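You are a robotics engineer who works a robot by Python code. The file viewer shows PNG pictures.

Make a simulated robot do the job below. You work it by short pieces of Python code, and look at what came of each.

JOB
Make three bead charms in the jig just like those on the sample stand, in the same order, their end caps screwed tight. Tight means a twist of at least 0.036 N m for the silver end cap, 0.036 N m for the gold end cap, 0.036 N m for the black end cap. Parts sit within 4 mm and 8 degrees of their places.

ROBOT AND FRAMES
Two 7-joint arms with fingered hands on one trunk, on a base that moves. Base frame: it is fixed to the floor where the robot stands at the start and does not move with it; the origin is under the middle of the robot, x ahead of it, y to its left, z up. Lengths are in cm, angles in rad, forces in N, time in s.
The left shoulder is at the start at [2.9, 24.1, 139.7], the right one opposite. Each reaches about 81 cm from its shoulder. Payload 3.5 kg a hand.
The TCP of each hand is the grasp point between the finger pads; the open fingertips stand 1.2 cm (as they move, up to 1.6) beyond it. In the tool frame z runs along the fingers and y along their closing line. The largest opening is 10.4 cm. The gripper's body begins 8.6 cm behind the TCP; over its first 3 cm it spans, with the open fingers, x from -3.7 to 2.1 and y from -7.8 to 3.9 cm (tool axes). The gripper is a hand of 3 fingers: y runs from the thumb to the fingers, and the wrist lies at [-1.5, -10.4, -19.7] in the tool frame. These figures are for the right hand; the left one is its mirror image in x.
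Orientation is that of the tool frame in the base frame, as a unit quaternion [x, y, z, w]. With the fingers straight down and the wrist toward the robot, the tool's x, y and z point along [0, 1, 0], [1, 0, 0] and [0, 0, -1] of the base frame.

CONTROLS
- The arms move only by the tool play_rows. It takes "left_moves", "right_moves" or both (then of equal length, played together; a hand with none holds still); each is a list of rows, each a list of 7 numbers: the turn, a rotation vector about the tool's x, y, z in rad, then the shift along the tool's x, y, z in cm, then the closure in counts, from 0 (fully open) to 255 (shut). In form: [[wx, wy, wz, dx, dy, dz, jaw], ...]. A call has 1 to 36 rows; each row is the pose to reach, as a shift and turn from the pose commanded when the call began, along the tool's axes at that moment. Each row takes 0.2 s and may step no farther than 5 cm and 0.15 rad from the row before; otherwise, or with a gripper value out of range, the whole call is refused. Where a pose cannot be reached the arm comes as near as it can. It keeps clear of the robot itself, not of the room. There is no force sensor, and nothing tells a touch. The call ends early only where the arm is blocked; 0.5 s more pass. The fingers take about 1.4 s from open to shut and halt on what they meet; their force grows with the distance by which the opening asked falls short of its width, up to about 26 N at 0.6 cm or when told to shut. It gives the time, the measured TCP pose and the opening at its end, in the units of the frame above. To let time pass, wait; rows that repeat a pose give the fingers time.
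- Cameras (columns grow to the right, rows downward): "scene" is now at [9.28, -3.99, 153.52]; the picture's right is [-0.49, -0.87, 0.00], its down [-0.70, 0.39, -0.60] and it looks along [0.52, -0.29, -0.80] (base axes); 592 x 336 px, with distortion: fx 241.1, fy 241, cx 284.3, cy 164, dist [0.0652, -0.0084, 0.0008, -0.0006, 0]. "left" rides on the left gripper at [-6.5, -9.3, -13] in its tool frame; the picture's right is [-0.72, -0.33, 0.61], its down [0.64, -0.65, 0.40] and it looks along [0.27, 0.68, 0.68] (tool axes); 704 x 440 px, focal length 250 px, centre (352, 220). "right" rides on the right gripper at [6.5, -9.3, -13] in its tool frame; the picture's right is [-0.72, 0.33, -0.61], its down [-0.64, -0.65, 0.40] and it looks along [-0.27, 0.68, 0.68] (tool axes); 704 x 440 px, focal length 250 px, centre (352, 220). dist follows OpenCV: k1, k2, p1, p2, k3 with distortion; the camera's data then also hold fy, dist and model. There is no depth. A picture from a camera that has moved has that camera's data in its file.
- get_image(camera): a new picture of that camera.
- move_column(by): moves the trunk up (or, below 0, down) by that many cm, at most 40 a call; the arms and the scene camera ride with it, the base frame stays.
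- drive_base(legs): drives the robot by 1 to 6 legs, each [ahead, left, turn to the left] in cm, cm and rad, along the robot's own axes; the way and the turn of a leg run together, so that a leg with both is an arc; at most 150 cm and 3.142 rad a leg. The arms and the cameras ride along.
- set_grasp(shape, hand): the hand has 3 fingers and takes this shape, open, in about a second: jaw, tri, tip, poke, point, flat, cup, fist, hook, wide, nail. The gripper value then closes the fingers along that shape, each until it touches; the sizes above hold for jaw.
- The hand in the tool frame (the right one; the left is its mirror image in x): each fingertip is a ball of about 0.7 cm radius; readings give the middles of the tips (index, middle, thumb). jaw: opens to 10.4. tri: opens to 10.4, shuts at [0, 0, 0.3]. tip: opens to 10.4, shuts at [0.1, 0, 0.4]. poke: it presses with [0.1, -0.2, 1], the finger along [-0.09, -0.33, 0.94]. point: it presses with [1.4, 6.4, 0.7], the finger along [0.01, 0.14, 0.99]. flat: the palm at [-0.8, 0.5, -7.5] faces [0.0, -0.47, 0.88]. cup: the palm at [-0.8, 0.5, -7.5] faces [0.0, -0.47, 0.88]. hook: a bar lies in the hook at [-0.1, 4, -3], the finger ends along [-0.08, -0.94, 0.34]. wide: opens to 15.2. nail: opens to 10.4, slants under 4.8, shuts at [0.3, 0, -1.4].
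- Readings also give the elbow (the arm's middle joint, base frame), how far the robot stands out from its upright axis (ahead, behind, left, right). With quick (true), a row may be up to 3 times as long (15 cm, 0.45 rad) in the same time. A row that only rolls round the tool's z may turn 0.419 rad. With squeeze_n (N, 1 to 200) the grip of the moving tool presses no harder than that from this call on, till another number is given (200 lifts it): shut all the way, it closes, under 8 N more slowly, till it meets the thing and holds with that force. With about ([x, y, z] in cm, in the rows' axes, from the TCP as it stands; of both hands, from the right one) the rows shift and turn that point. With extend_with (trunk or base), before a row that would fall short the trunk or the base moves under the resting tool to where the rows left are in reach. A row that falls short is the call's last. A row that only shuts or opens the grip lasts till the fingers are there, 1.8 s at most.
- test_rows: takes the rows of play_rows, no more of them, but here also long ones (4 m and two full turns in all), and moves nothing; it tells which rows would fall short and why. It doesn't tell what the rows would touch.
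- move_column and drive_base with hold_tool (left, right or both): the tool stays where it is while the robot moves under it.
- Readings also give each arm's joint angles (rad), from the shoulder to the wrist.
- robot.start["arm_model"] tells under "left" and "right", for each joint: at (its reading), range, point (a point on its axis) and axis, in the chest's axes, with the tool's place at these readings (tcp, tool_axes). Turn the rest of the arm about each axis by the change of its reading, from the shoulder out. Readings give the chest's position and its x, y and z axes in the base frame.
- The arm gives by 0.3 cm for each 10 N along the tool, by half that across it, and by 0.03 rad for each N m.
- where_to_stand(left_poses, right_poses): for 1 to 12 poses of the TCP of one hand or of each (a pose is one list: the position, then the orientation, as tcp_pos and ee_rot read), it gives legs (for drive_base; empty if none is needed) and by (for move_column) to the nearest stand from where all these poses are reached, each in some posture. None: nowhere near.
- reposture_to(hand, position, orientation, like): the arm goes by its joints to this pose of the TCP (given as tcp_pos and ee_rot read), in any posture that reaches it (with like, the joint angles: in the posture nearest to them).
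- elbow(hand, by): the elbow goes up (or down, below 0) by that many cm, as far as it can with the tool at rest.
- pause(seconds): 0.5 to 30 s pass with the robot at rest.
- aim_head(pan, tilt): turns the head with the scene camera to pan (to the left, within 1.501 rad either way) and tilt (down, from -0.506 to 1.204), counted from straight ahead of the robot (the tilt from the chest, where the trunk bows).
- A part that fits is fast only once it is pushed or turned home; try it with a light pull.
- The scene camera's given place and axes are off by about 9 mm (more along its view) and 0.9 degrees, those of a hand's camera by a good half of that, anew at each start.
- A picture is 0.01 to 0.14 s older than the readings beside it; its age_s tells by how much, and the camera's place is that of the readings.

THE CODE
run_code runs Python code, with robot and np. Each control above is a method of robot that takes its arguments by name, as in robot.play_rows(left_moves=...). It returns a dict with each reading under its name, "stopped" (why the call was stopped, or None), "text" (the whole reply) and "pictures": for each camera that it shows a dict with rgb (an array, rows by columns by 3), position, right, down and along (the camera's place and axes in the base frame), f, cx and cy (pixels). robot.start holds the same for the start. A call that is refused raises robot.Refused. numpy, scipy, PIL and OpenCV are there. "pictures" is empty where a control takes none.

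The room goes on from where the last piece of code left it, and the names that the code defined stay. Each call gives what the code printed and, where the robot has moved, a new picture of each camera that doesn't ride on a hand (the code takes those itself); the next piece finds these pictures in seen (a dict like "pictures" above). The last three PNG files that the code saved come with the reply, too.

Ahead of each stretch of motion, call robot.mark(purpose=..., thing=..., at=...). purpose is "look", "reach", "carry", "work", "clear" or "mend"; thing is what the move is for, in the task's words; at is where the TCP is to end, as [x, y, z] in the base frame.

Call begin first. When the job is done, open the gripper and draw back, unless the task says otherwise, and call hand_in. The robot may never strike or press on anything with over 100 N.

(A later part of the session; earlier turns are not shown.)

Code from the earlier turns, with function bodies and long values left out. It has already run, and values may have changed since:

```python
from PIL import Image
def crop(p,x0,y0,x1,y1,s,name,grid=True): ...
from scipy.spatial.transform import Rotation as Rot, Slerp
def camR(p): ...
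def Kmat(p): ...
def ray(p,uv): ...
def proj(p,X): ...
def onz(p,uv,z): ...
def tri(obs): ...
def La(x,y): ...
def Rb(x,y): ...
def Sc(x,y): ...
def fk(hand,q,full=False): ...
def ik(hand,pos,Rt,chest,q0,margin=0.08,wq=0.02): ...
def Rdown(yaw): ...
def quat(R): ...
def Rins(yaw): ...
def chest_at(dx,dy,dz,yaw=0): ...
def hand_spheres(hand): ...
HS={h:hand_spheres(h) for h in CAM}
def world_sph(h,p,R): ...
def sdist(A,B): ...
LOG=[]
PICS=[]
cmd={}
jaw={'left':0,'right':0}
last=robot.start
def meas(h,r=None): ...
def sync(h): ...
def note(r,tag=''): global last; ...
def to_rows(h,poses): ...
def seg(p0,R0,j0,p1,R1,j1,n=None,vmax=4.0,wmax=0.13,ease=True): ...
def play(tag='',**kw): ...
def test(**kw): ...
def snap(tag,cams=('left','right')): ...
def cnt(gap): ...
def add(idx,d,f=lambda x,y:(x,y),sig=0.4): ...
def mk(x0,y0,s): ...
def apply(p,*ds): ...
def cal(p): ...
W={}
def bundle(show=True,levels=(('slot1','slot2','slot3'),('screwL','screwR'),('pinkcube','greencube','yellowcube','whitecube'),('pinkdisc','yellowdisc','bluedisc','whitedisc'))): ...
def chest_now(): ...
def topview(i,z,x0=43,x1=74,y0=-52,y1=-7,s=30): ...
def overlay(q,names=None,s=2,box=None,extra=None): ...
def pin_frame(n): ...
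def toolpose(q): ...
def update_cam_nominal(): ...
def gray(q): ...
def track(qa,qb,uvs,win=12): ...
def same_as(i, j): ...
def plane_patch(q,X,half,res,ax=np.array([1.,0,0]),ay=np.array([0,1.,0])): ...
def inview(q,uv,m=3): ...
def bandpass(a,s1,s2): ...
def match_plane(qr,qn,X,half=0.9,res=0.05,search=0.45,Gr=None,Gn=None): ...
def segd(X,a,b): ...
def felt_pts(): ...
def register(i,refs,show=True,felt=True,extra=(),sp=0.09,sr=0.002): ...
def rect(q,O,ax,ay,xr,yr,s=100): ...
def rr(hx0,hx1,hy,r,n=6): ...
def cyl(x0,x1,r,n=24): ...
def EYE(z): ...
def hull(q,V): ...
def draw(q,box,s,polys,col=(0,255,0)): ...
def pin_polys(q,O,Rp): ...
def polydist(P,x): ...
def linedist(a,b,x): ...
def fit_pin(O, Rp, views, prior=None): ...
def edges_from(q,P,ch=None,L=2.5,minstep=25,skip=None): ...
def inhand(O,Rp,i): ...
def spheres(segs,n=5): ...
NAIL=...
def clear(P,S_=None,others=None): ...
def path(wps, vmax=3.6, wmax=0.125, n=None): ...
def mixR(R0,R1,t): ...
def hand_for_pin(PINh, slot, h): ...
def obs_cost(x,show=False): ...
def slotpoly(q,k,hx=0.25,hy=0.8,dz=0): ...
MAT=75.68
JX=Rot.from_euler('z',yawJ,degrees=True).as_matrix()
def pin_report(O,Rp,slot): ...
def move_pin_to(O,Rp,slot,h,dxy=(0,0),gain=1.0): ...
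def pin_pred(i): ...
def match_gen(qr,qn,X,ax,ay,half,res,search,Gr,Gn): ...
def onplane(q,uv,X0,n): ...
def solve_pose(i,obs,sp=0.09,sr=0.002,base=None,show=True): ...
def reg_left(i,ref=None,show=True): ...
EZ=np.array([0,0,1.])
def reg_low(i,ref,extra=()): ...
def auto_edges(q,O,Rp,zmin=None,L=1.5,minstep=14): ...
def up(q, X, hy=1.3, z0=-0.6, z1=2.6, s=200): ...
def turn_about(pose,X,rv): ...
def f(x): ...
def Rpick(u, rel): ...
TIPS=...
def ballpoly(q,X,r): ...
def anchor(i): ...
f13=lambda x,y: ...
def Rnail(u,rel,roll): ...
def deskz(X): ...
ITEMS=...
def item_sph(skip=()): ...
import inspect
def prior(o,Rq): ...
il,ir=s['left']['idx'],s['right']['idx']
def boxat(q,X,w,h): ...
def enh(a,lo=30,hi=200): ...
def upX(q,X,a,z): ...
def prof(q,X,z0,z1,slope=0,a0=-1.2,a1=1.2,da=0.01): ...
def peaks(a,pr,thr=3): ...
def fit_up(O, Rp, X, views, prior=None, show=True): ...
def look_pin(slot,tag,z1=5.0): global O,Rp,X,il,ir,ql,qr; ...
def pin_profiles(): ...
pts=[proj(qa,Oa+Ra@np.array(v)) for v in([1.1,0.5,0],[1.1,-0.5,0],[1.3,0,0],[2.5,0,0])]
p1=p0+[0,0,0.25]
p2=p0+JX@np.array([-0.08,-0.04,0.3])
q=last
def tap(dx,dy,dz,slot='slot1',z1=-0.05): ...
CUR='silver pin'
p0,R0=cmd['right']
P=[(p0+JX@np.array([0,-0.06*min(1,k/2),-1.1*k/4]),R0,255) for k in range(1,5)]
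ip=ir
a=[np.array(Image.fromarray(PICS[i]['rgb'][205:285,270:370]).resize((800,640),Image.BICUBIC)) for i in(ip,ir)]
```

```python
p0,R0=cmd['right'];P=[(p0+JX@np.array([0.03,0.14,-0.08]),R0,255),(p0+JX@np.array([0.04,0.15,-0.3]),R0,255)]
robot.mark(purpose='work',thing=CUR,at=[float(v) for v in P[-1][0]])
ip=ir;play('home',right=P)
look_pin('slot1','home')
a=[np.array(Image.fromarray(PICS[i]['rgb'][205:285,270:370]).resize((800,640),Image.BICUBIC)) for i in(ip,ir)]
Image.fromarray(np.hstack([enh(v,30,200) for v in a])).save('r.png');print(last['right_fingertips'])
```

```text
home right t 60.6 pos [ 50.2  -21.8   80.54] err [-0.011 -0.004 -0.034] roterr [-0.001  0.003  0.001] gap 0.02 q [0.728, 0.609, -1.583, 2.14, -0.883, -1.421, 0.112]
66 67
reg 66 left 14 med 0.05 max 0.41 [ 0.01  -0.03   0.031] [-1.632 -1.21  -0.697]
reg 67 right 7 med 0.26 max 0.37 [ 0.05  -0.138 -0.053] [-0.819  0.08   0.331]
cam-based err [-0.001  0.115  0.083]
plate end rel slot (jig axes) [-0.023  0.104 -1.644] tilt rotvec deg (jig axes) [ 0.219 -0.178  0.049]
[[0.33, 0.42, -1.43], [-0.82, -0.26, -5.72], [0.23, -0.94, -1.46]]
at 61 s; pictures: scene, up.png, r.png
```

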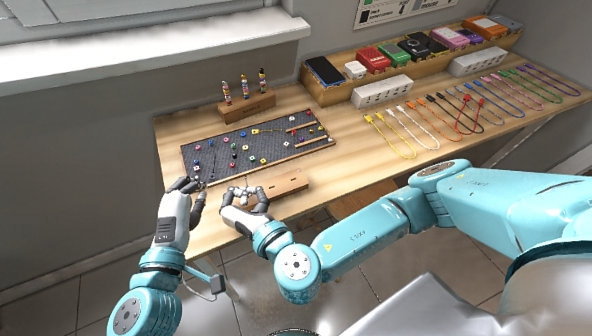

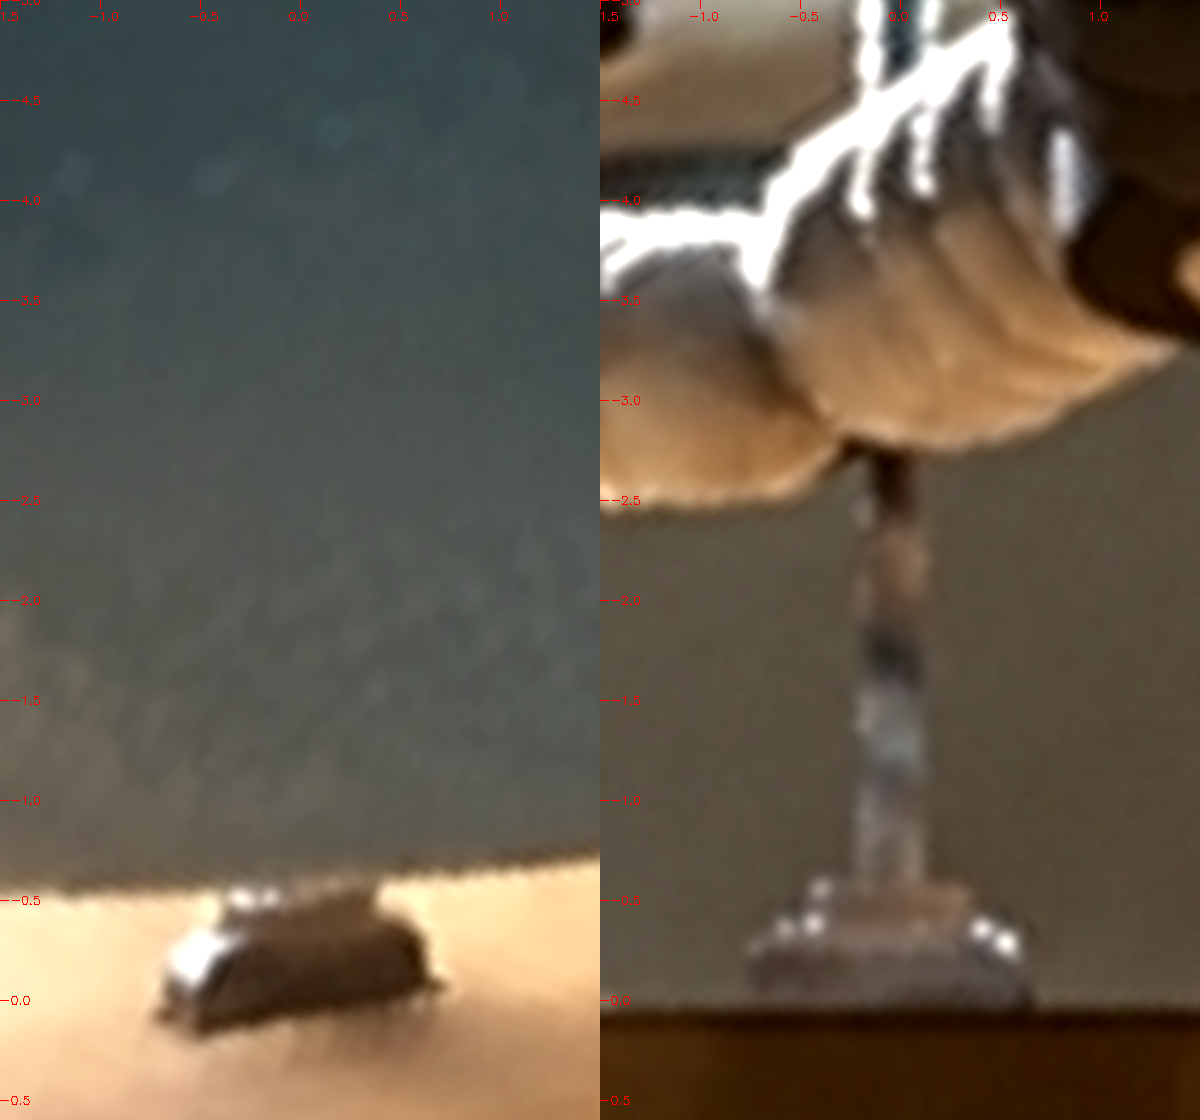

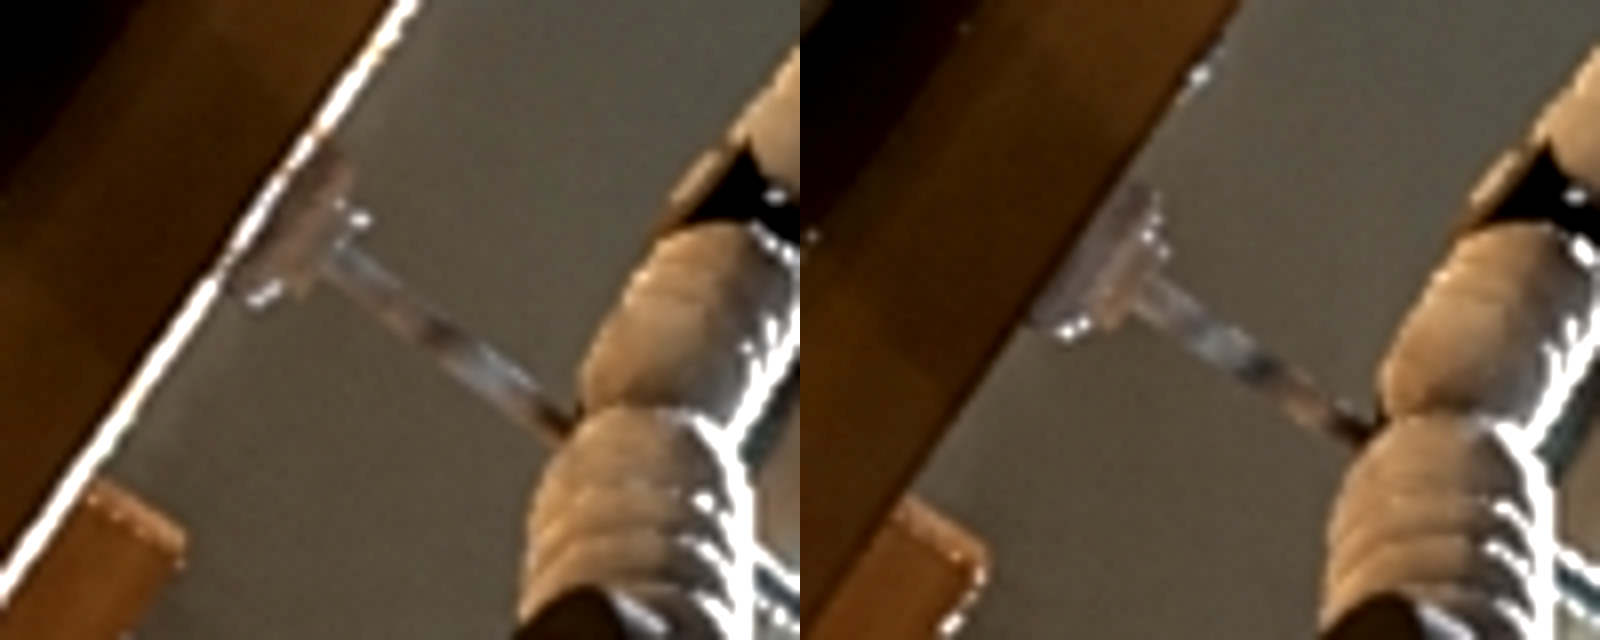

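```python
print(HS['right'].shape);print(NAIL.round(1).tolist()[:60])
for tag,r,c in LOG:
    if 'right_tcp_pos' in r: 
        R_=c['right'][1];print(tag,r['t'],c['right'][0].round(2),'x',R_[:,0].round(2),'z',R_[:,2].round(2),r['right_finger_gap'],r['right_shape'],r['right_fingertips'][0],r['right_fingertips'][2])
```

```text
(50, 4)
[[0.3, 0.7, -1.4, 0.8], [0.3, 1.2, -1.5, 0.8], [0.3, 1.6, -1.5, 0.8], [0.3, 2.1, -1.6, 0.8], [0.3, 2.6, -1.7, 0.8], [0.3, 2.6, -1.7, 0.8], [0.3, 3.0, -2.0, 0.8], [0.4, 3.4, -2.4, 0.8], [0.4, 3.8, -2.7, 0.8], [0.4, 4.2, -3.0, 0.8], [0.4, 4.2, -3.0, 0.9], [0.5, 3.9, -4.1, 1.0], [0.5, 3.6, -5.2, 1.0], [0.5, 3.3, -6.4, 1.0], [0.6, 3.0, -7.5, 1.1], [-1.2, 3.5, -3.0, 0.9], [-1.2, 3.4, -4.1, 1.0], [-1.2, 3.2, -5.2, 1.0], [-1.2, 3.1, -6.4, 1.0], [-1.2, 3.0, -7.5, 1.1], [0.3, -0.7, -1.5, 0.8], [0.3, -1.3, -1.6, 0.8], [0.3, -2.0, -1.8, 0.9], [0.3, -2.6, -2.0, 0.9], [0.3, -3.3, -2.1, 1.0], [0.3, -3.3, -2.1, 1.0], [0.2, -3.7, -3.0, 1.1], [0.2, -4.0, -3.8, 1.2], [0.1, -4.4, -4.6, 1.2], [0.0, -4.8, -5.5, 1.3], [0.0, -4.5, -6.0, 1.8], [-0.1, -4.1, -6.9, 1.9], [-0.2, -3.8, -7.8, 2.0], [-0.2, -3.4, -8.6, 2.2], [-0.3, -3.0, -9.5, 2.3], [-0.5, 1.5, -8.5, 2.6], [-0.7, -0.4, -10.1, 2.8], [-0.8, -2.2, -11.8, 3.0], [-1.0, -4.1, -13.4, 3.3], [-1.2, -6.0, -15.0, 3.5], [-1.2, -6.0, -15.0, 3.5], [-1.3, -7.1, -16.2, 3.8], [-1.4, -8.2, -17.4, 4.2], [-1.4, -9.3, -18.5, 4.5], [-1.5, -10.4, -19.7, 4.8], [6.7, -9.8, -13.5, 1.7], [5.3, -10.1, -14.9, 1.6], [3.8, -10.4, -16.2, 1.6], [2.4, -10.7, -17.6, 1.6], [1.0, -11.0, -19.0, 1.5]]
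nail 0.9 [ 32.22 -44.86 100.44] x [-0.  1.  0.] z [ 0.  0. -1.] 10.32 nail [0.13, 5.78, 0.31] [0.01, -5.87, 0.24]
pre 3.2 [ 49.3 -31.5 111.5] x [-0.31  0.95  0.  ] z [ 0.  0. -1.] 1.97 nail [0.25, 1.63, -1.44] [0.2, -1.82, -1.41]
column 7.0 [ 49.3 -31.5 111.5] x [-0.31  0.95  0.  ] z [ 0.  0. -1.] 1.74 nail [0.25, 1.63, -1.44] [0.1, -1.58, -1.46]
drive 8.0 [ 49.46 -31.52  84.58] x [-0.31  0.95  0.  ] z [-0. -0. -1.] 1.74 nail [0.25, 1.63, -1.44] [0.1, -1.58, -1.46]
overpin 9.5 [ 60.77 -34.82  80.  ] x [-0.33  0.95  0.  ] z [ 0.  0. -1.] 1.24 nail [0.31, 1.22, -1.3] [0.31, -1.41, -1.48]
drive 12.0 [ 60.77 -34.82  80.  ] x [-0.33  0.95  0.  ] z [ 0.  0. -1.] 1.24 nail [0.3, 1.46, -1.26] [0.31, -1.41, -1.48]
down 13.5 [ 60.34 -34.13  75.39] x [-0.31  0.95  0.  ] z [ 0.  0. -1.] 1.24 nail [0.3, 1.46, -1.26] [0.31, -1.41, -1.48]
press 14.9 [ 60.41 -34.19  74.57] x [-0.31  0.95  0.  ] z [ 0.  0. -1.] 0.2 nail [0.33, 0.6, -1.45] [0.29, -0.84, -1.52]
lift 16.2 [ 60.41 -34.19  77.77] x [-0.31  0.95  0.  ] z [ 0.  0. -1.] 0.02 nail [0.41, 0.52, -1.34] [0.27, -0.76, -1.5]
swing 20.6 [ 50.48 -21.33  83.26] x [-0.17  0.04 -0.98] z [ 0.96 -0.2  -0.18] 0.02 nail [0.46, 0.32, -1.36] [0.27, -0.76, -1.5]
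obs2 22.2 [ 50.48 -21.33  83.26] x [-0.17  0.04 -0.98] z [ 0.96 -0.2  -0.18] 0.02 nail [0.46, 0.32, -1.36] [0.27, -0.76, -1.5]
lower 23.3 [ 50.22 -21.51  81.86] x [-0.16  0.07 -0.99] z [ 0.95 -0.27 -0.17] 0.02 nail [0.46, 0.32, -1.36] [0.27, -0.76, -1.5]
enter 24.7 [ 50.13 -21.64  81.19] x [-0.15  0.08 -0.99] z [ 0.94 -0.3  -0.17] 0.02 nail [0.46, 0.32, -1.36] [0.27, -0.76, -1.5]
enter2 26.1 [ 50.1  -21.76  80.84] x [-0.14  0.09 -0.99] z [ 0.9  -0.4  -0.17] 0.02 nail [0.46, 0.34, -1.42] [0.27, -0.76, -1.5]
rise 29.1 [ 51.5 -24.   87. ] x [-0.73  0.18 -0.66] z [ 0.62 -0.25 -0.75] 0.02 nail [0.46, 0.34, -1.42] [0.23, -0.65, -1.67]
tip 30.0 [ 51.5 -24.   87. ] x [-0.73  0.18 -0.66] z [ 0.62 -0.25 -0.75] 9.43 tip [-0.04, 5.75, 0.13] [-0.02, -5.85, 0.32]
overfallen 33.1 [ 54.44 -21.7   80.38] x [-0.85  0.04  0.52] z [-0.52  0.02 -0.85] 1.78 tip [0.06, 1.24, 0.26] [0.07, -1.23, 0.15]
atrod 34.3 [ 54.49 -21.72  77.03] x [-0.85  0.05  0.52] z [-0.52  0.03 -0.85] 0.98 tip [0.08, 1.33, 0.41] [-0.04, -1.39, 0.43]
grip 36.1 [ 54.74 -21.74  79.54] x [-0.85  0.04  0.52] z [-0.52  0.03 -0.85] 0.0 tip [0.17, 0.47, 0.35] [-0.09, -0.39, 0.2]
layback 38.8 [ 53.66 -21.58  77.15] x [-0.85  0.04  0.52] z [-0.52  0.03 -0.86] 1.14 tip [-0.06, 1.33, 0.45] [-0.02, -1.46, 0.28]
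atplate 40.5 [ 51.48 -21.79  78.22] x [-0.7  -0.04  0.72] z [-0.71 -0.04 -0.7 ] 2.37 tip [-0.07, 1.96, 0.44] [0.02, -2.02, 0.21]
gripW 41.9 [ 51.37 -21.76  79.84] x [-0.69 -0.05  0.72] z [-0.72 -0.05 -0.7 ] 0.0 tip [0.19, 0.37, 0.45] [-0.05, -0.65, 0.3]
rise 43.5 [ 54.03 -23.16  84.78] x [-0.88 -0.05  0.46] z [-0.45 -0.19 -0.87] 0.0 tip [0.19, 0.37, 0.45] [-0.05, -0.65, 0.3]
nail 44.4 [ 54.03 -23.16  84.78] x [-0.88 -0.05  0.46] z [-0.45 -0.19 -0.87] 9.71 nail [0.04, 5.37, 0.41] [0.17, -5.7, 0.31]
overrod 46.4 [ 54.53 -21.66  77.38] x [-0.94 -0.06  0.34] z [-0.31 -0.25 -0.92] 1.86 nail [0.23, 1.19, -1.38] [0.18, -1.89, -1.49]
atrod 47.4 [ 54.52 -21.56  75.76] x [-0.94 -0.06  0.34] z [-0.31 -0.25 -0.92] 1.29 nail [0.26, 1.38, -1.4] [0.26, -1.39, -1.51]
shut 49.0 [ 54.51 -21.71  75.75] x [-0.94 -0.06  0.33] z [-0.31 -0.25 -0.92] 0.02 nail [0.46, 0.55, -1.34] [0.22, -0.82, -1.53]
lift 50.4 [ 54.51 -21.71  79.75] x [-0.94 -0.06  0.33] z [-0.31 -0.25 -0.92] 0.02 nail [0.4, 0.47, -1.29] [0.3, -0.78, -1.5]
swing 54.3 [ 50.39 -21.78  83.47] x [-0.22  0.01 -0.98] z [ 0.85 -0.5  -0.19] 0.02 nail [0.44, 0.41, -1.43] [0.22, -0.83, -1.49]
near 55.4 [ 50.22 -21.77  82.65] x [-0.18  0.07 -0.98] z [ 0.85 -0.49 -0.19] 0.02 nail [0.44, 0.41, -1.43] [0.22, -0.83, -1.49]
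near2 56.1 [ 50.23 -21.8   82.38] x [-0.18  0.07 -0.98] z [ 0.85 -0.49 -0.19] 0.02 nail [0.44, 0.41, -1.43] [0.22, -0.83, -1.49]
enter 56.9 [ 50.22 -21.79  82.16] x [-0.18  0.07 -0.98] z [ 0.85 -0.49 -0.19] 0.02 nail [0.44, 0.41, -1.43] [0.22, -0.83, -1.49]
enter2 57.4 [ 50.18 -21.78  82.01] x [-0.18  0.07 -0.98] z [ 0.85 -0.49 -0.19] 0.02 nail [0.37, 0.35, -1.31] [0.13, -0.93, -1.47]
ease 58.1 [ 50.14 -21.76  82.34] x [-0.18  0.07 -0.98] z [ 0.85 -0.49 -0.19] 0.02 nail [0.37, 0.35, -1.31] [0.13, -0.93, -1.47]
tap 58.8 [ 50.11 -21.74  81.94] x [-0.18  0.07 -0.98] z [ 0.85 -0.49 -0.19] 0.02 nail [0.33, 0.42, -1.43] [0.24, -0.71, -1.49]
seat 59.9 [ 50.23 -21.69  80.82] x [-0.18  0.07 -0.98] z [ 0.85 -0.49 -0.19] 0.02 nail [0.33, 0.42, -1.43] [0.34, -0.77, -1.52]
home 60.6 [ 50.21 -21.8   80.57] x [-0.18  0.08 -0.98] z [ 0.85 -0.49 -0.19] 0.02 nail [0.33, 0.42, -1.43] [0.23, -0.94, -1.46]
at 61 s; pictures: none, as the robot has not moved
```

```python
print(ITEMS.keys());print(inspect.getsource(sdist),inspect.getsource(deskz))
def nail_open(gap):
    S=NAIL.copy();w=np.r_[np.ones(10),np.linspace(1,0,5),np.linspace(1,0,5),-np.ones(5),-np.linspace(1,.5,5),-np.linspace(.5,0,5),np.zeros(15)];S[:,1]+=w*gap/2;return S
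for n in('gold','black'):
    e,u,yaw=pin_frame(n);print(n,e,u,yaw)
    for al in(3.4,3.8,4.2,4.6,5.0,5.4):
        c=e+u*al;R_=Rpick(u,0);p_=np.r_[c[:2],74.6]-R_@np.array([0.35,-0.05,0]);S=nail_open(1.25);A=np.c_[S[:,:3]@R_.T+p_,S[:,3]]
        ds={k:round(sdist(A,item_sph([j for j in ITEMS if j!=k])),2) for k in ITEMS}
        print(al,{k:v for k,v in ds.items() if v<0.6})
def pin_sph(slot,r=0.2): return np.array([[W[slot][0],W[slot][1],z,r] for z in np.arange(77.6,84.5,0.4)])
for slot,nb in(('slot2',('slot1',)),('slot3',('slot2',))):
  for yaw in(-10,-20,-30,-40,-50):
    Rt=Rot.from_euler('z',yaw+30.5,degrees=True).as_matrix()@cmd['right'][1];p_=np.r_[W[slot][:2],80.6]-Rt@np.array([0.35,-0.28,-1.0])*[1,1,0]
    A=np.c_[NAIL[:,:3]@Rt.T+p_,NAIL[:,3]];print(slot,yaw,round(sdist(A,pin_sph(nb[0])),2),clear([(p_,Rt,255)]).ravel())
Image.fromarray(topview(11,MAT+0.3,x0=52,x1=74,y0=-52,y1=-9,s=30)).save('t.png')
```

```text
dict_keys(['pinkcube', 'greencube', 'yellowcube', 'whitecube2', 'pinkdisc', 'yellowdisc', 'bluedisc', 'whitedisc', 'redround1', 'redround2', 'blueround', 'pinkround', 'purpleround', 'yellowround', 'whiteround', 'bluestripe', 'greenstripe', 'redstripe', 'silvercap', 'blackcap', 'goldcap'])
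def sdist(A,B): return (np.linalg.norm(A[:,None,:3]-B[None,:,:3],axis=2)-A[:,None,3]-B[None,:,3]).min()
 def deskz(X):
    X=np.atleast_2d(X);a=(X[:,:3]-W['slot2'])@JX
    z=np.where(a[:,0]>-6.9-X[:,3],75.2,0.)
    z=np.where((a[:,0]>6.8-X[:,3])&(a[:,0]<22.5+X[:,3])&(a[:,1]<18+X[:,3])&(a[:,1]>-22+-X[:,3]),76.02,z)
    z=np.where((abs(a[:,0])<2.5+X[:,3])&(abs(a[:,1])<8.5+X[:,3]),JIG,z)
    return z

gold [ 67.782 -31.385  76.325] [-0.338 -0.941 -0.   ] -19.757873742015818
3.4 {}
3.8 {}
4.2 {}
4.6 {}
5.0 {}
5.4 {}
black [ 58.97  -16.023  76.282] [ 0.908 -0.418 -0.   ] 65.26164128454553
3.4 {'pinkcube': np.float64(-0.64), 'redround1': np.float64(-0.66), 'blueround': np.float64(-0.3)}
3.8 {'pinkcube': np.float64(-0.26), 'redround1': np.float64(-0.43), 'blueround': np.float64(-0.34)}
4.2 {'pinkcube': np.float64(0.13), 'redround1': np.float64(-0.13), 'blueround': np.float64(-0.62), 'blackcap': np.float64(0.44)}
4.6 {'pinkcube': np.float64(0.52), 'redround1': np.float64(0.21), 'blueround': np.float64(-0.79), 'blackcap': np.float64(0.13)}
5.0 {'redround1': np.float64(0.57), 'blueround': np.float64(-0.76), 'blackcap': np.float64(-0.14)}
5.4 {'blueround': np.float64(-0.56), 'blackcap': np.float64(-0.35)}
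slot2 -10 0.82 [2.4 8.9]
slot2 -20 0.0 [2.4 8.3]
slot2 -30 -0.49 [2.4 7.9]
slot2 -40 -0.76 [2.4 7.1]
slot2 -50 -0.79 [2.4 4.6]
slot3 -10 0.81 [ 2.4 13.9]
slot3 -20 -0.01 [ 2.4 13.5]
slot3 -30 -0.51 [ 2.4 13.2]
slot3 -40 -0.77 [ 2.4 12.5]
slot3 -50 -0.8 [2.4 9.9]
at 61 s; pictures: t.png
```

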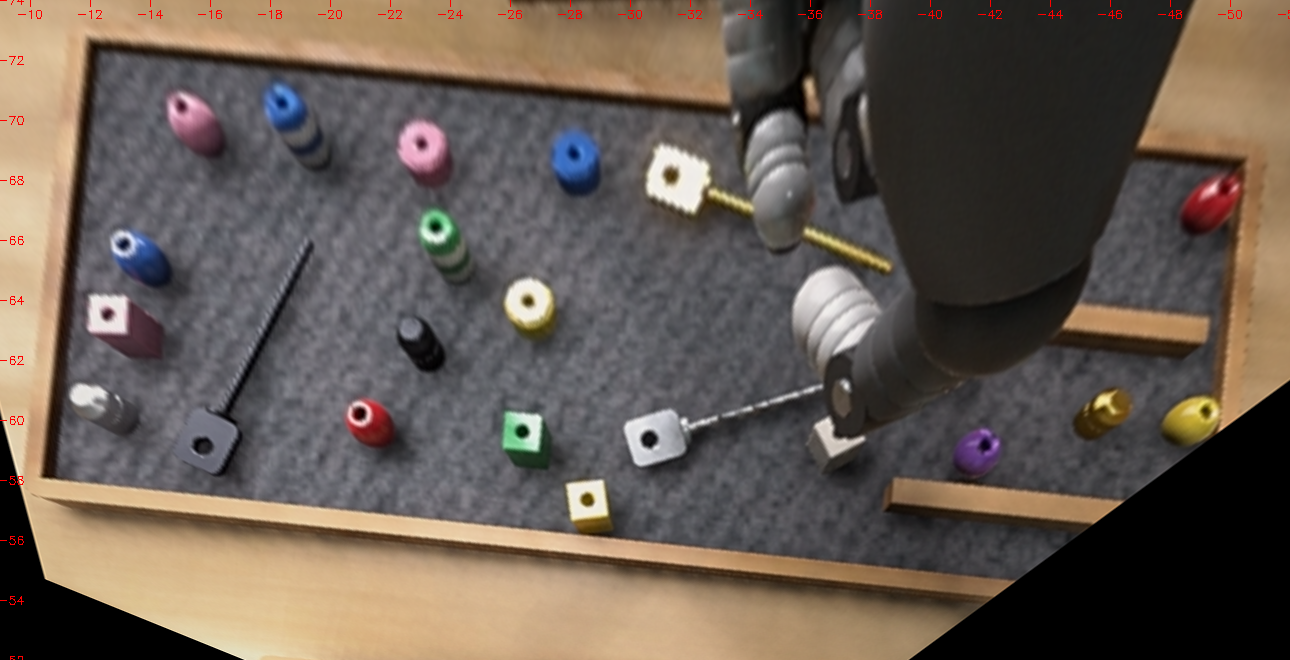

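```python
print(TIPS.round(1).tolist()[:36])
a=[np.array(Image.fromarray(PICS[i]['rgb'][130:360,230:490]).resize((780,690),Image.BICUBIC)) for i in(31,39)]
def sph_polys(q,S,pose): return [ballpoly(q,pose[0]+pose[1]@s[:3],s[3]) for s in S]
q=cal(31);b=draw(q,(230,130,490,360),3,sph_polys(q,TIPS[:30],toolpose(31)))
Image.fromarray(np.hstack(a)).save('a.png');Image.fromarray(b).save('b.png')
Image.fromarray(np.hstack([np.array(Image.fromarray(PICS[i]['rgb'][120:330,380:600]).resize((880,840),Image.BICUBIC)) for i in(30,38)])).save('c.png')
```

```text
[[0.1, 0.7, 0.4, 0.8], [0.1, 1.1, 0.0, 0.8], [0.2, 1.5, -0.4, 0.8], [0.2, 1.8, -0.8, 0.8], [0.2, 2.2, -1.2, 0.8], [0.2, 2.2, -1.2, 0.8], [0.2, 2.6, -1.7, 0.8], [0.3, 2.9, -2.2, 0.8], [0.4, 3.2, -2.7, 0.8], [0.4, 3.6, -3.2, 0.8], [0.4, 3.6, -3.2, 0.9], [0.5, 3.4, -4.3, 1.0], [0.5, 3.3, -5.4, 1.0], [0.5, 3.2, -6.4, 1.0], [0.6, 3.0, -7.5, 1.1], [-1.2, 3.5, -3.0, 0.9], [-1.2, 3.4, -4.1, 1.0], [-1.2, 3.2, -5.2, 1.0], [-1.2, 3.1, -6.4, 1.0], [-1.2, 3.0, -7.5, 1.1], [-1.2, 3.5, -3.0, 0.8], [-1.1, 2.6, -3.0, 0.8], [-1.0, 1.8, -3.1, 0.8], [-1.0, 0.9, -3.2, 0.8], [-0.9, 0.0, -3.2, 0.8], [0.1, -0.7, 0.4, 0.8], [0.1, -1.2, -0.0, 0.8], [0.2, -1.8, -0.5, 0.9], [0.2, -2.3, -0.9, 0.9], [0.2, -2.8, -1.4, 1.0], [0.2, -2.8, -1.4, 1.0], [0.2, -3.2, -2.4, 1.1], [0.1, -3.6, -3.4, 1.2], [0.0, -4.0, -4.5, 1.2], [0.0, -4.4, -5.5, 1.3], [0.0, -4.5, -6.0, 1.8]]
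at 61 s; pictures: a.png, b.png, c.png
```

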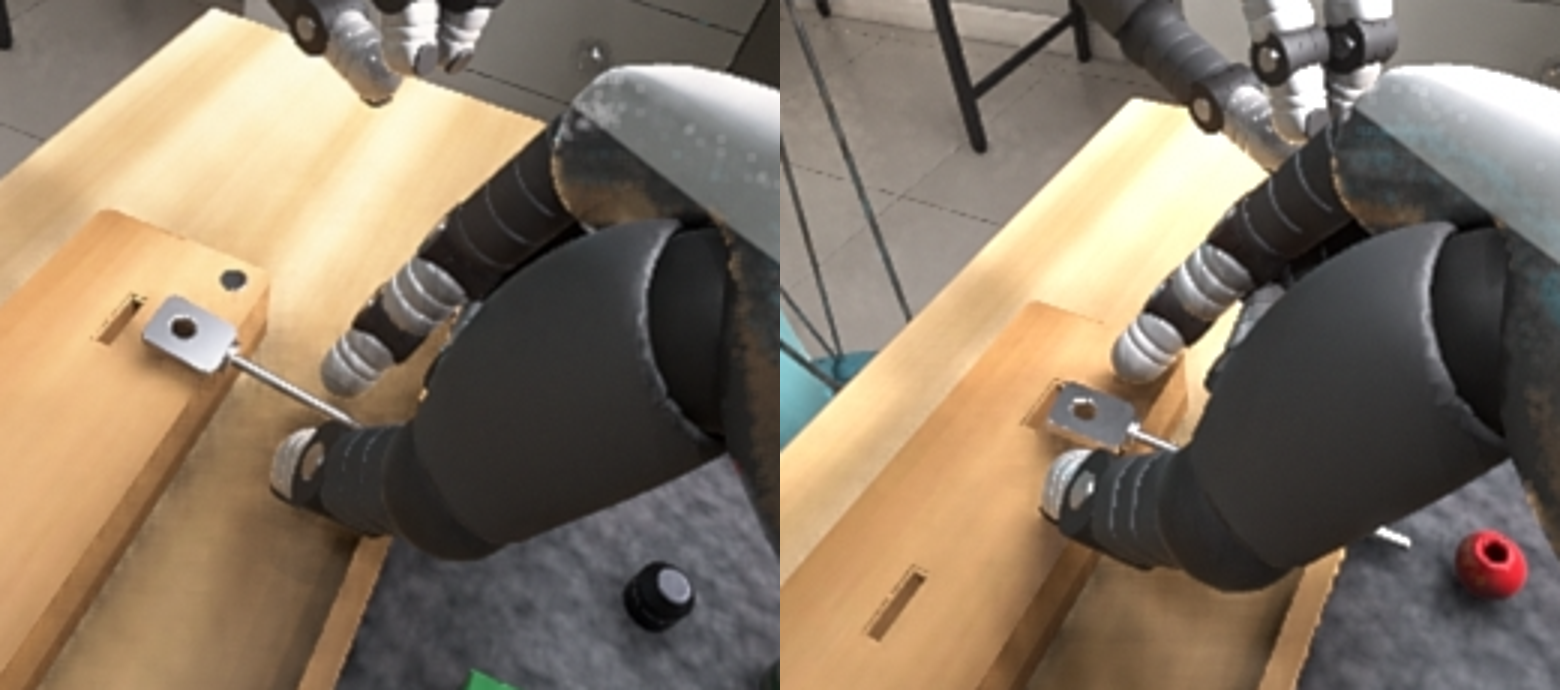

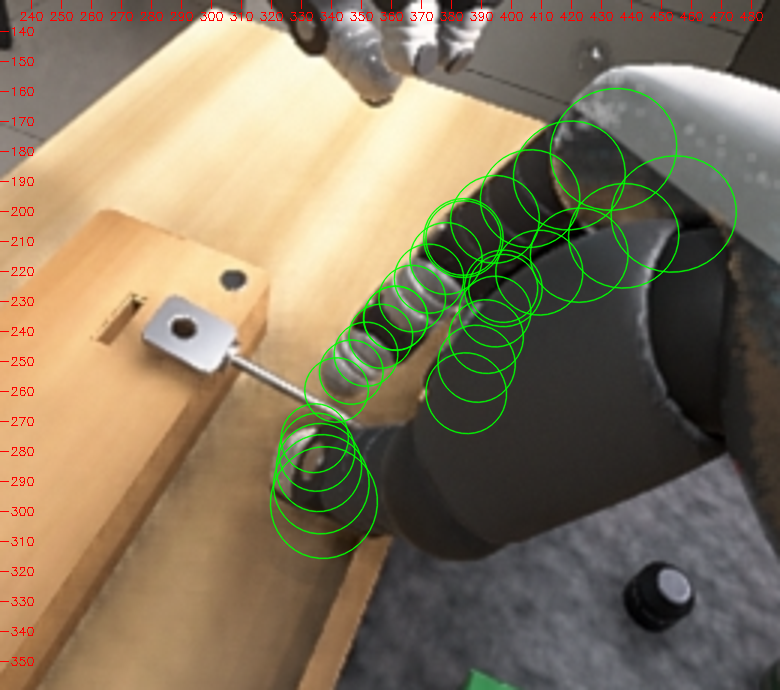

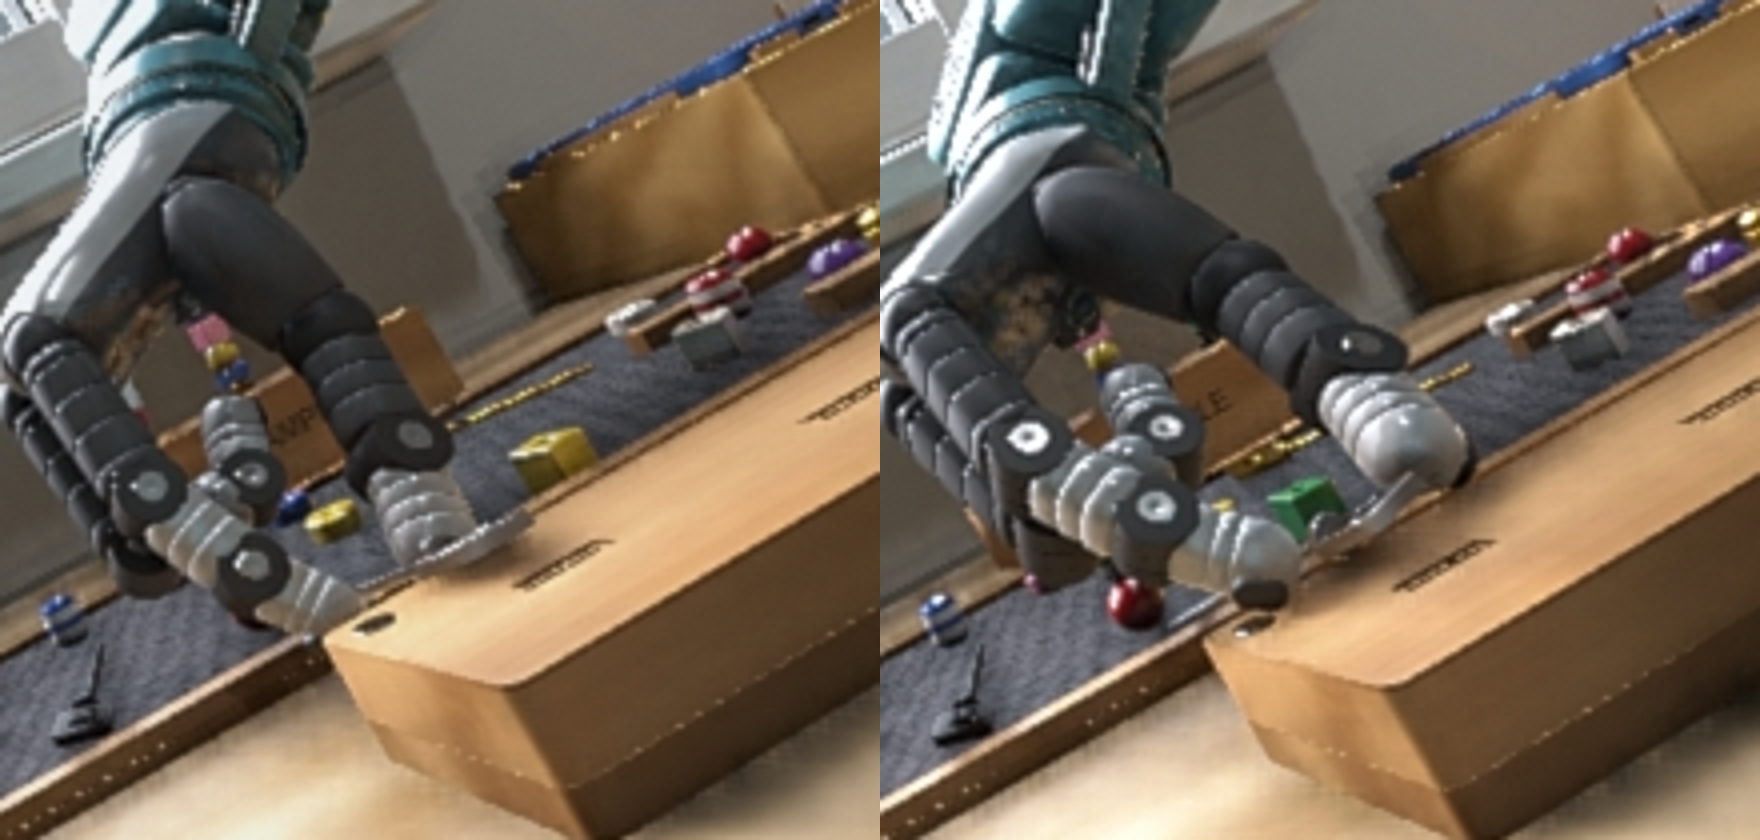

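```python
TP=np.array([0.15,-0.05,0.33])
def tip_open(gap):
    S=TIPS.copy();w=np.zeros(len(S));w[:10]=np.linspace(1,0.75,10);w[10:15]=np.linspace(.75,0,5);w[25:30]=-np.linspace(1,0.85,5);w[30:35]=-np.linspace(.85,.4,5);w[35:40]=-np.linspace(.4,0,5);S[:,1]+=w*gap/2;return S
def wsph(S,p_,R_): return np.c_[S[:,:3]@R_.T+p_,S[:,3]]
ch=chest_now();q0=np.array(last['right_joint angles'])
for n,slot,nb in(('gold','slot2','slot1'),('black','slot3','slot2')):
    e,u,yaw=pin_frame(n)
    for rel in(20,30,40,50):
        R_=Rpick(u,rel);c=np.r_[(e+u*0.6)[:2],MAT+0.6];p_=c-R_@TP;A=wsph(tip_open(2.0),p_,R_)
        ds={k:round(float(sdist(A,item_sph([j for j in ITEMS if j!=k]))),2) for k in ITEMS}
        Rp0=np.array([u,np.cross(EZ,u),EZ]).T;Rh=R_.T@Rp0
        if Rh[1,1]<0: Rh=Rh*[1,-1,-1]
        PINh=(TP-Rh[:,0]*0.6,Rh);pi_,Ri=hand_for_pin(PINh,W[slot],-0.5);B_=wsph(tip_open(1.4),pi_,Ri)
        print(n,rel,'z',R_[:,2].round(2),{k:v for k,v in ds.items() if v<0.7},'| ins z',Ri[:,2].round(2),'nb bare',round(sdist(B_,pin_sph(nb)),2),'fat',round(sdist(B_,pin_sph(nb,0.85)),2),'desk',(B_[:,2]-B_[:,3]-deskz(B_)).min().round(2))
        print('    ik pick',ik('right',p_,R_,ch,np.array([1.0,0.3,-1.0,1.2,0.5,-1.0,-0.5])),' ins',ik('right',pi_,Ri,ch,q0))
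```

```text
gold 20 z [ 0.12  0.32 -0.94] {} | ins z [ 0.94 -0.09 -0.34] nb bare 2.05 fat 1.4 desk 0.07
    ik pick (array([ 0.691,  0.417, -0.413,  1.563,  0.35 , -1.169,  0.865]), np.float64(0.0005216055755558427))  ins (array([ 0.804,  1.097, -1.63 ,  2.243, -0.965, -0.744,  0.47 ]), np.float64(4.2249348044950975e-05))
gold 30 z [ 0.17  0.47 -0.87] {} | ins z [ 0.86 -0.09 -0.5 ] nb bare 1.85 fat 1.2 desk 0.06
    ik pick (array([ 0.64 ,  0.492, -0.405,  1.562,  0.511, -0.988,  0.902]), np.float64(0.0006201119200009998))  ins (array([ 0.875,  1.132, -1.59 ,  2.303, -0.605, -0.664,  0.33 ]), np.float64(3.9359432830056024e-05))
gold 40 z [ 0.22  0.6  -0.77] {} | ins z [ 0.76 -0.08 -0.64] nb bare 1.48 fat 0.83 desk 0.04
    ik pick (array([ 0.582,  0.525, -0.369,  1.53 ,  0.682, -0.809,  0.862]), np.float64(0.0008987988524708567))  ins (array([ 1.019,  1.149, -1.615,  2.325, -0.217, -0.615,  0.194]), np.float64(5.7581936987394015e-05))
gold 50 z [ 0.26  0.72 -0.64] {} | ins z [ 0.64 -0.06 -0.77] nb bare 1.14 fat 0.49 desk 0.03
    ik pick (array([ 0.528,  0.522, -0.316,  1.468,  0.912, -0.653,  0.718]), np.float64(0.0006510577378237122))  ins (array([ 1.185,  1.148, -1.666,  2.305,  0.19 , -0.574,  0.045]), np.float64(9.193371768893217e-05))
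black 20 z [-0.31  0.14 -0.94] {'pinkcube': 0.47, 'silvercap': 0.18} | ins z [ 0.94 -0.09 -0.34] nb bare 2.03 fat 1.38 desk 0.07
    ik pick (array([ 0.991,  0.196, -0.573,  1.079,  1.195, -1.422, -0.636]), np.float64(5.889824330088727e-05))  ins (array([ 0.787,  1.267, -1.627,  2.224, -1.183, -0.654,  0.727]), np.float64(7.02149367057747e-05))
black 30 z [-0.45  0.21 -0.87] {'pinkcube': 0.25, 'redround1': 0.69, 'silvercap': 0.23} | ins z [ 0.86 -0.09 -0.5 ] nb bare 1.84 fat 1.19 desk 0.06
    ik pick (array([ 1.086,  0.125, -0.524,  0.782,  1.277, -1.493, -0.73 ]), np.float64(5.3267824485780054e-05))  ins (array([ 0.808,  1.31 , -1.531,  2.284, -0.806, -0.506,  0.548]), np.float64(5.58587916134455e-05))
black 40 z [-0.58  0.27 -0.77] {'pinkcube': 0.02, 'redround1': 0.44, 'blueround': 0.48, 'silvercap': 0.28} | ins z [ 0.76 -0.08 -0.64] nb bare 1.46 fat 0.81 desk 0.04
    ik pick (array([ 1.307,  0.006, -0.541,  0.198,  1.397, -1.514, -0.959]), np.float64(0.377467373934443))  ins (array([ 0.97 ,  1.332, -1.575,  2.305, -0.314, -0.418,  0.284]), np.float64(6.268744645838372e-05))
black 50 z [-0.7   0.32 -0.64] {'pinkcube': -0.21, 'redround1': 0.16, 'blueround': -0.07, 'silvercap': 0.32} | ins z [ 0.64 -0.06 -0.77] nb bare 1.13 fat 0.48 desk 0.03
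    ik pick (array([ 1.275,  0.011, -0.353,  0.198,  1.287, -1.573, -0.896]), np.float64(2.324967543633401))  ins (array([ 1.233,  1.326, -1.73 ,  2.286,  0.238, -0.379, -0.028]), np.float64(0.00013941907412625358))
at 61 s; pictures: none, as the robot has not moved
```

```python
p0,R0=cmd['right'];jo=cnt(1.8)
Rb=Rdown(60);pb=np.r_[W['redround1'][:2],84.5]-Rb@TP*[1,1,0]
P=[(p0,R0,jo)]+path([(p0,R0,jo),(p0-R0[:,2]*1.0+[0,0,2.0],R0,jo),(p0+[-0.3,0,6.3],mixR(R0,Rb,0.25),jo),(np.array([54.5,-22.0,87.5]),mixR(R0,Rb,0.65),jo),(pb,Rb,jo)],wmax=0.13)
print(len(P),np.degrees(Rot.from_matrix(Rb@R0.T).magnitude()))
HS['right']=nail_open(1.8);print(clear(P,others=pin_sph('slot1')))
print(clear([(pb,Rb,0)],S_=tip_open(10.4),others=pin_sph('slot1')))
test(right=P)
```

```text
14 79.02318022888241
[[ 2.5  3.8  6.5  8.2  9.2  9.6 10.  10.2 10.5 10.9 11.3 10.3  9.5  9.1]
 [ 2.2  2.5  2.5  2.6  3.   3.2  3.5  4.   4.6  5.2  5.9  6.7  7.5  7.9]
 [ 0.4  0.8  1.   1.7  2.4  2.7  3.   3.6  4.5  5.4  6.1  6.9  7.7  8.1]]
[[7.3]
 [7.6]
 [8.1]]
every row is in reach
right fingertips at the last pose, as now bent (base frame): [[59.6, -21.1, 85.6], [60.3, -22.3, 89.9], [59.1, -22.3, 85.7]]
at 61 s; pictures: scene
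```

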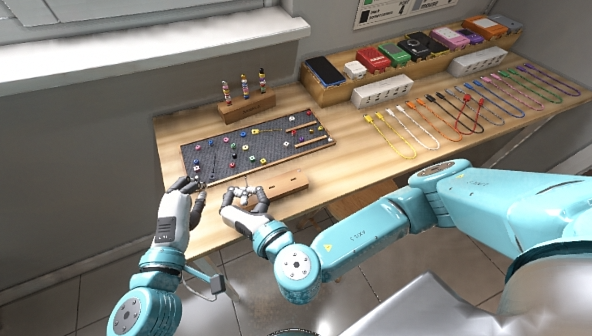

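```python
robot.mark(purpose='clear',thing='silver pin',at=[float(v) for v in P[3][0]])
play('release',right=P[:1])
robot.mark(purpose='reach',thing='red round bead',at=[float(v) for v in pb])
play('tobead',right=P[1:])
r=note(robot.set_grasp(shape='tip',hand='right'),'tip');jaw['right']=0;HS['right']=TIPS
s=snap('overred');il,ir=s['left']['idx'],s['right']['idx'];print(il,ir)
reg_left(il);_=register(ir,[11,6,17,29,31,43]);pc=cmd['right'][0].copy();anchor(ir);print(cmd['right'][0]-pc)
ql,qr=cal(il),cal(ir)
Image.fromarray(overlay(qr,s=2)).save('r.png')
X=W['slot1'].copy();Image.fromarray(np.hstack([up(ql,X,hy=1.5,z0=-0.6,z1=8.0,s=130)])).save('up.png')
```

```text
release right t 61.9 pos [ 50.19 -21.74  80.45] err [-0.02  -0.059 -0.206] roterr [0.004 0.002 0.002] gap 1.74 q [0.726, 0.609, -1.583, 2.138, -0.883, -1.421, 0.113]
tobead right t 65.0 pos [ 59.78 -21.64  84.24] err [-0.034 -0.041 -0.26 ] roterr [0.005 0.003 0.002] gap 1.82 q [1.072, 0.574, -0.833, 1.656, 1.178, -1.253, -0.278]
68 69
reg 68 left 22 med 0.07 max 0.55 [ 0.006 -0.03   0.031] [-1.649 -1.095 -0.828]
reg 69 right 79 med err 0.22 max 2.75 [-0.048  0.091  0.05 ] [ 1.787  0.613 -0.076]
[-0.007  0.036 -0.381]
at 66 s; pictures: scene, r.png, up.png
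```

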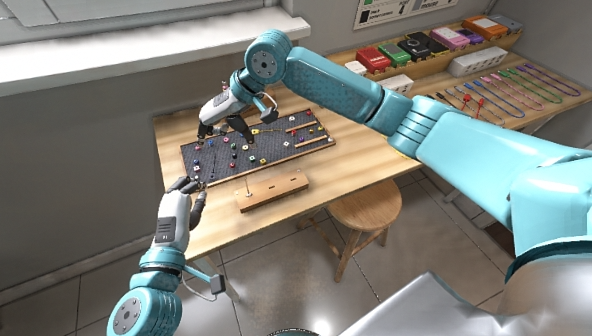

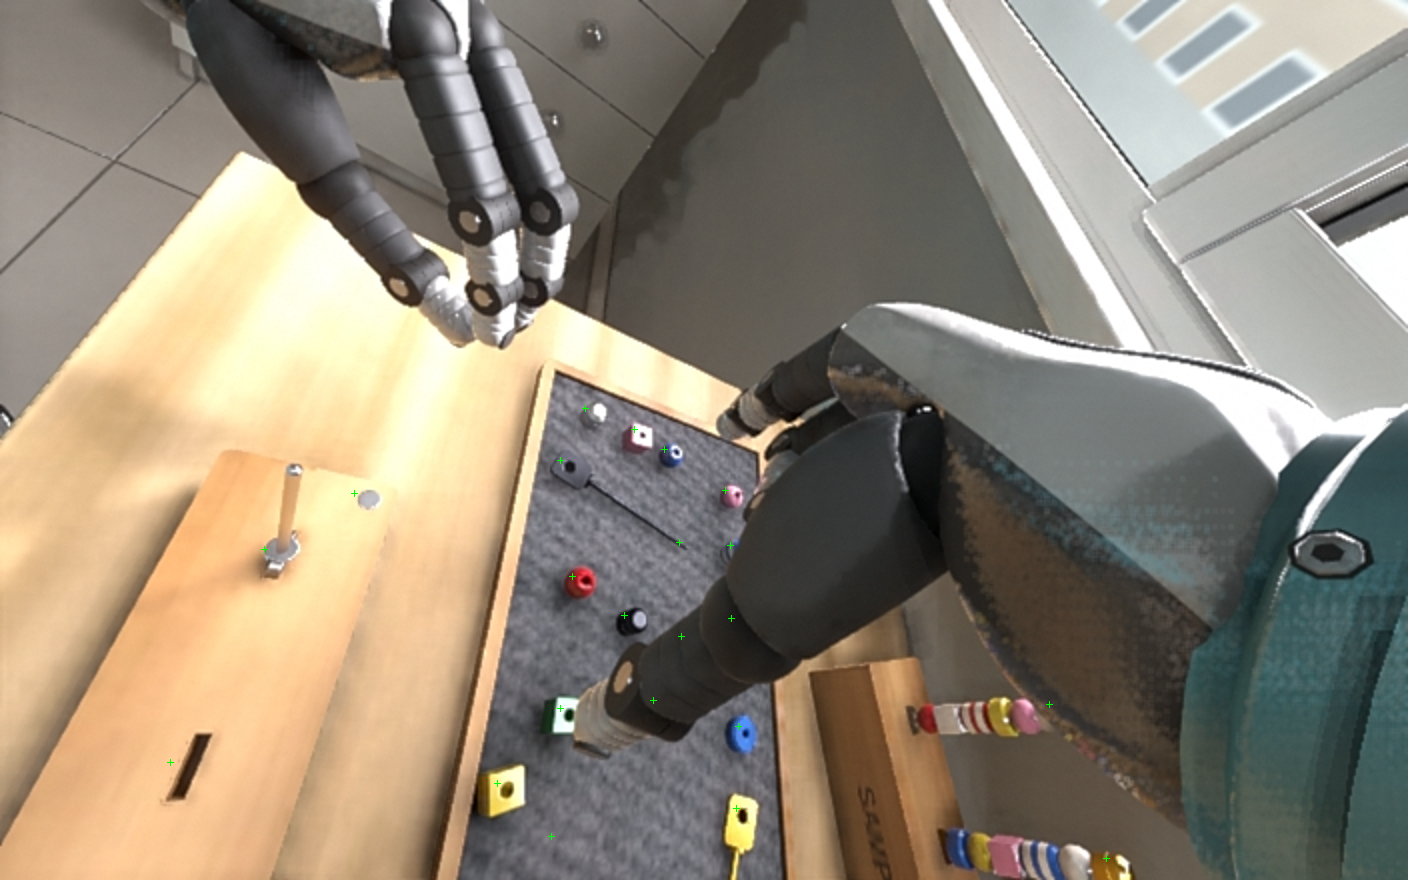

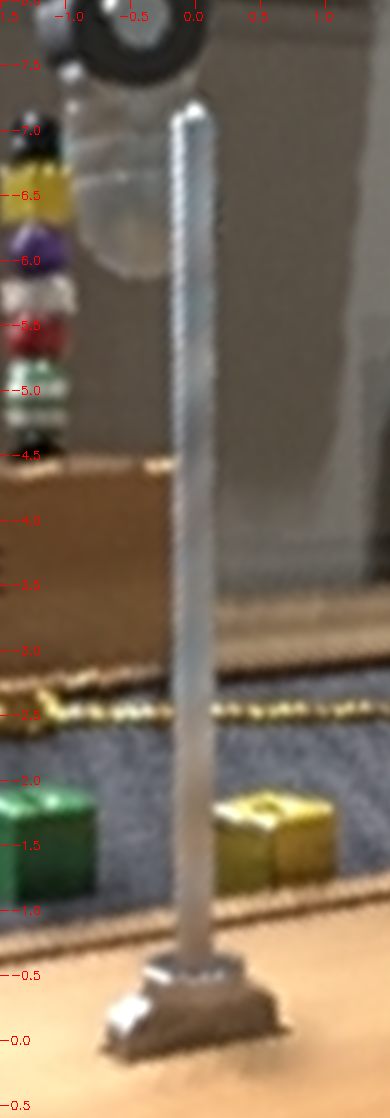

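```python
def tile(ims,cols=None):
    h=max(a.shape[0] for a in ims);w=max(a.shape[1] for a in ims);cols=cols or len(ims);rows=-(-len(ims)//cols);o=np.zeros((rows*h,cols*w,3),np.uint8)
    for k,a in enumerate(ims): o[k//cols*h:k//cols*h+a.shape[0],k%cols*w:k%cols*w+a.shape[1]]=a
    return o
def circ(q,C,r,n=EZ):
    a=np.cross(n,[0.3,0.9,0.1]);a/=np.linalg.norm(a);b=np.cross(n,a);t=np.linspace(0,2*np.pi,32,endpoint=False)[:,None];return proj(q,C+r*(a*np.cos(t)+b*np.sin(t)))
C=W['redround1'];T=np.r_[W['slot1'][:2],84.4]
ims=[draw(q,boxat(q,C,36,36),16,[ballpoly(q,C,0.68),circ(q,C+[0,0,0.62],0.25)]) for q in(qr,ql)]+[draw(q,boxat(q,T,36,36),16,[ballpoly(q,T,0.15)]) for q in(qr,ql)]
Image.fromarray(tile(ims,2)).save('a.png');print(boxat(qr,C,36,36),boxat(ql,C,36,36),boxat(qr,T,36,36),boxat(ql,T,36,36))
```

```text
(271, 272, 307, 308) (425, 251, 461, 287) (128, 217, 164, 253) (443, 141, 479, 177)
at 66 s; pictures: a.png
```

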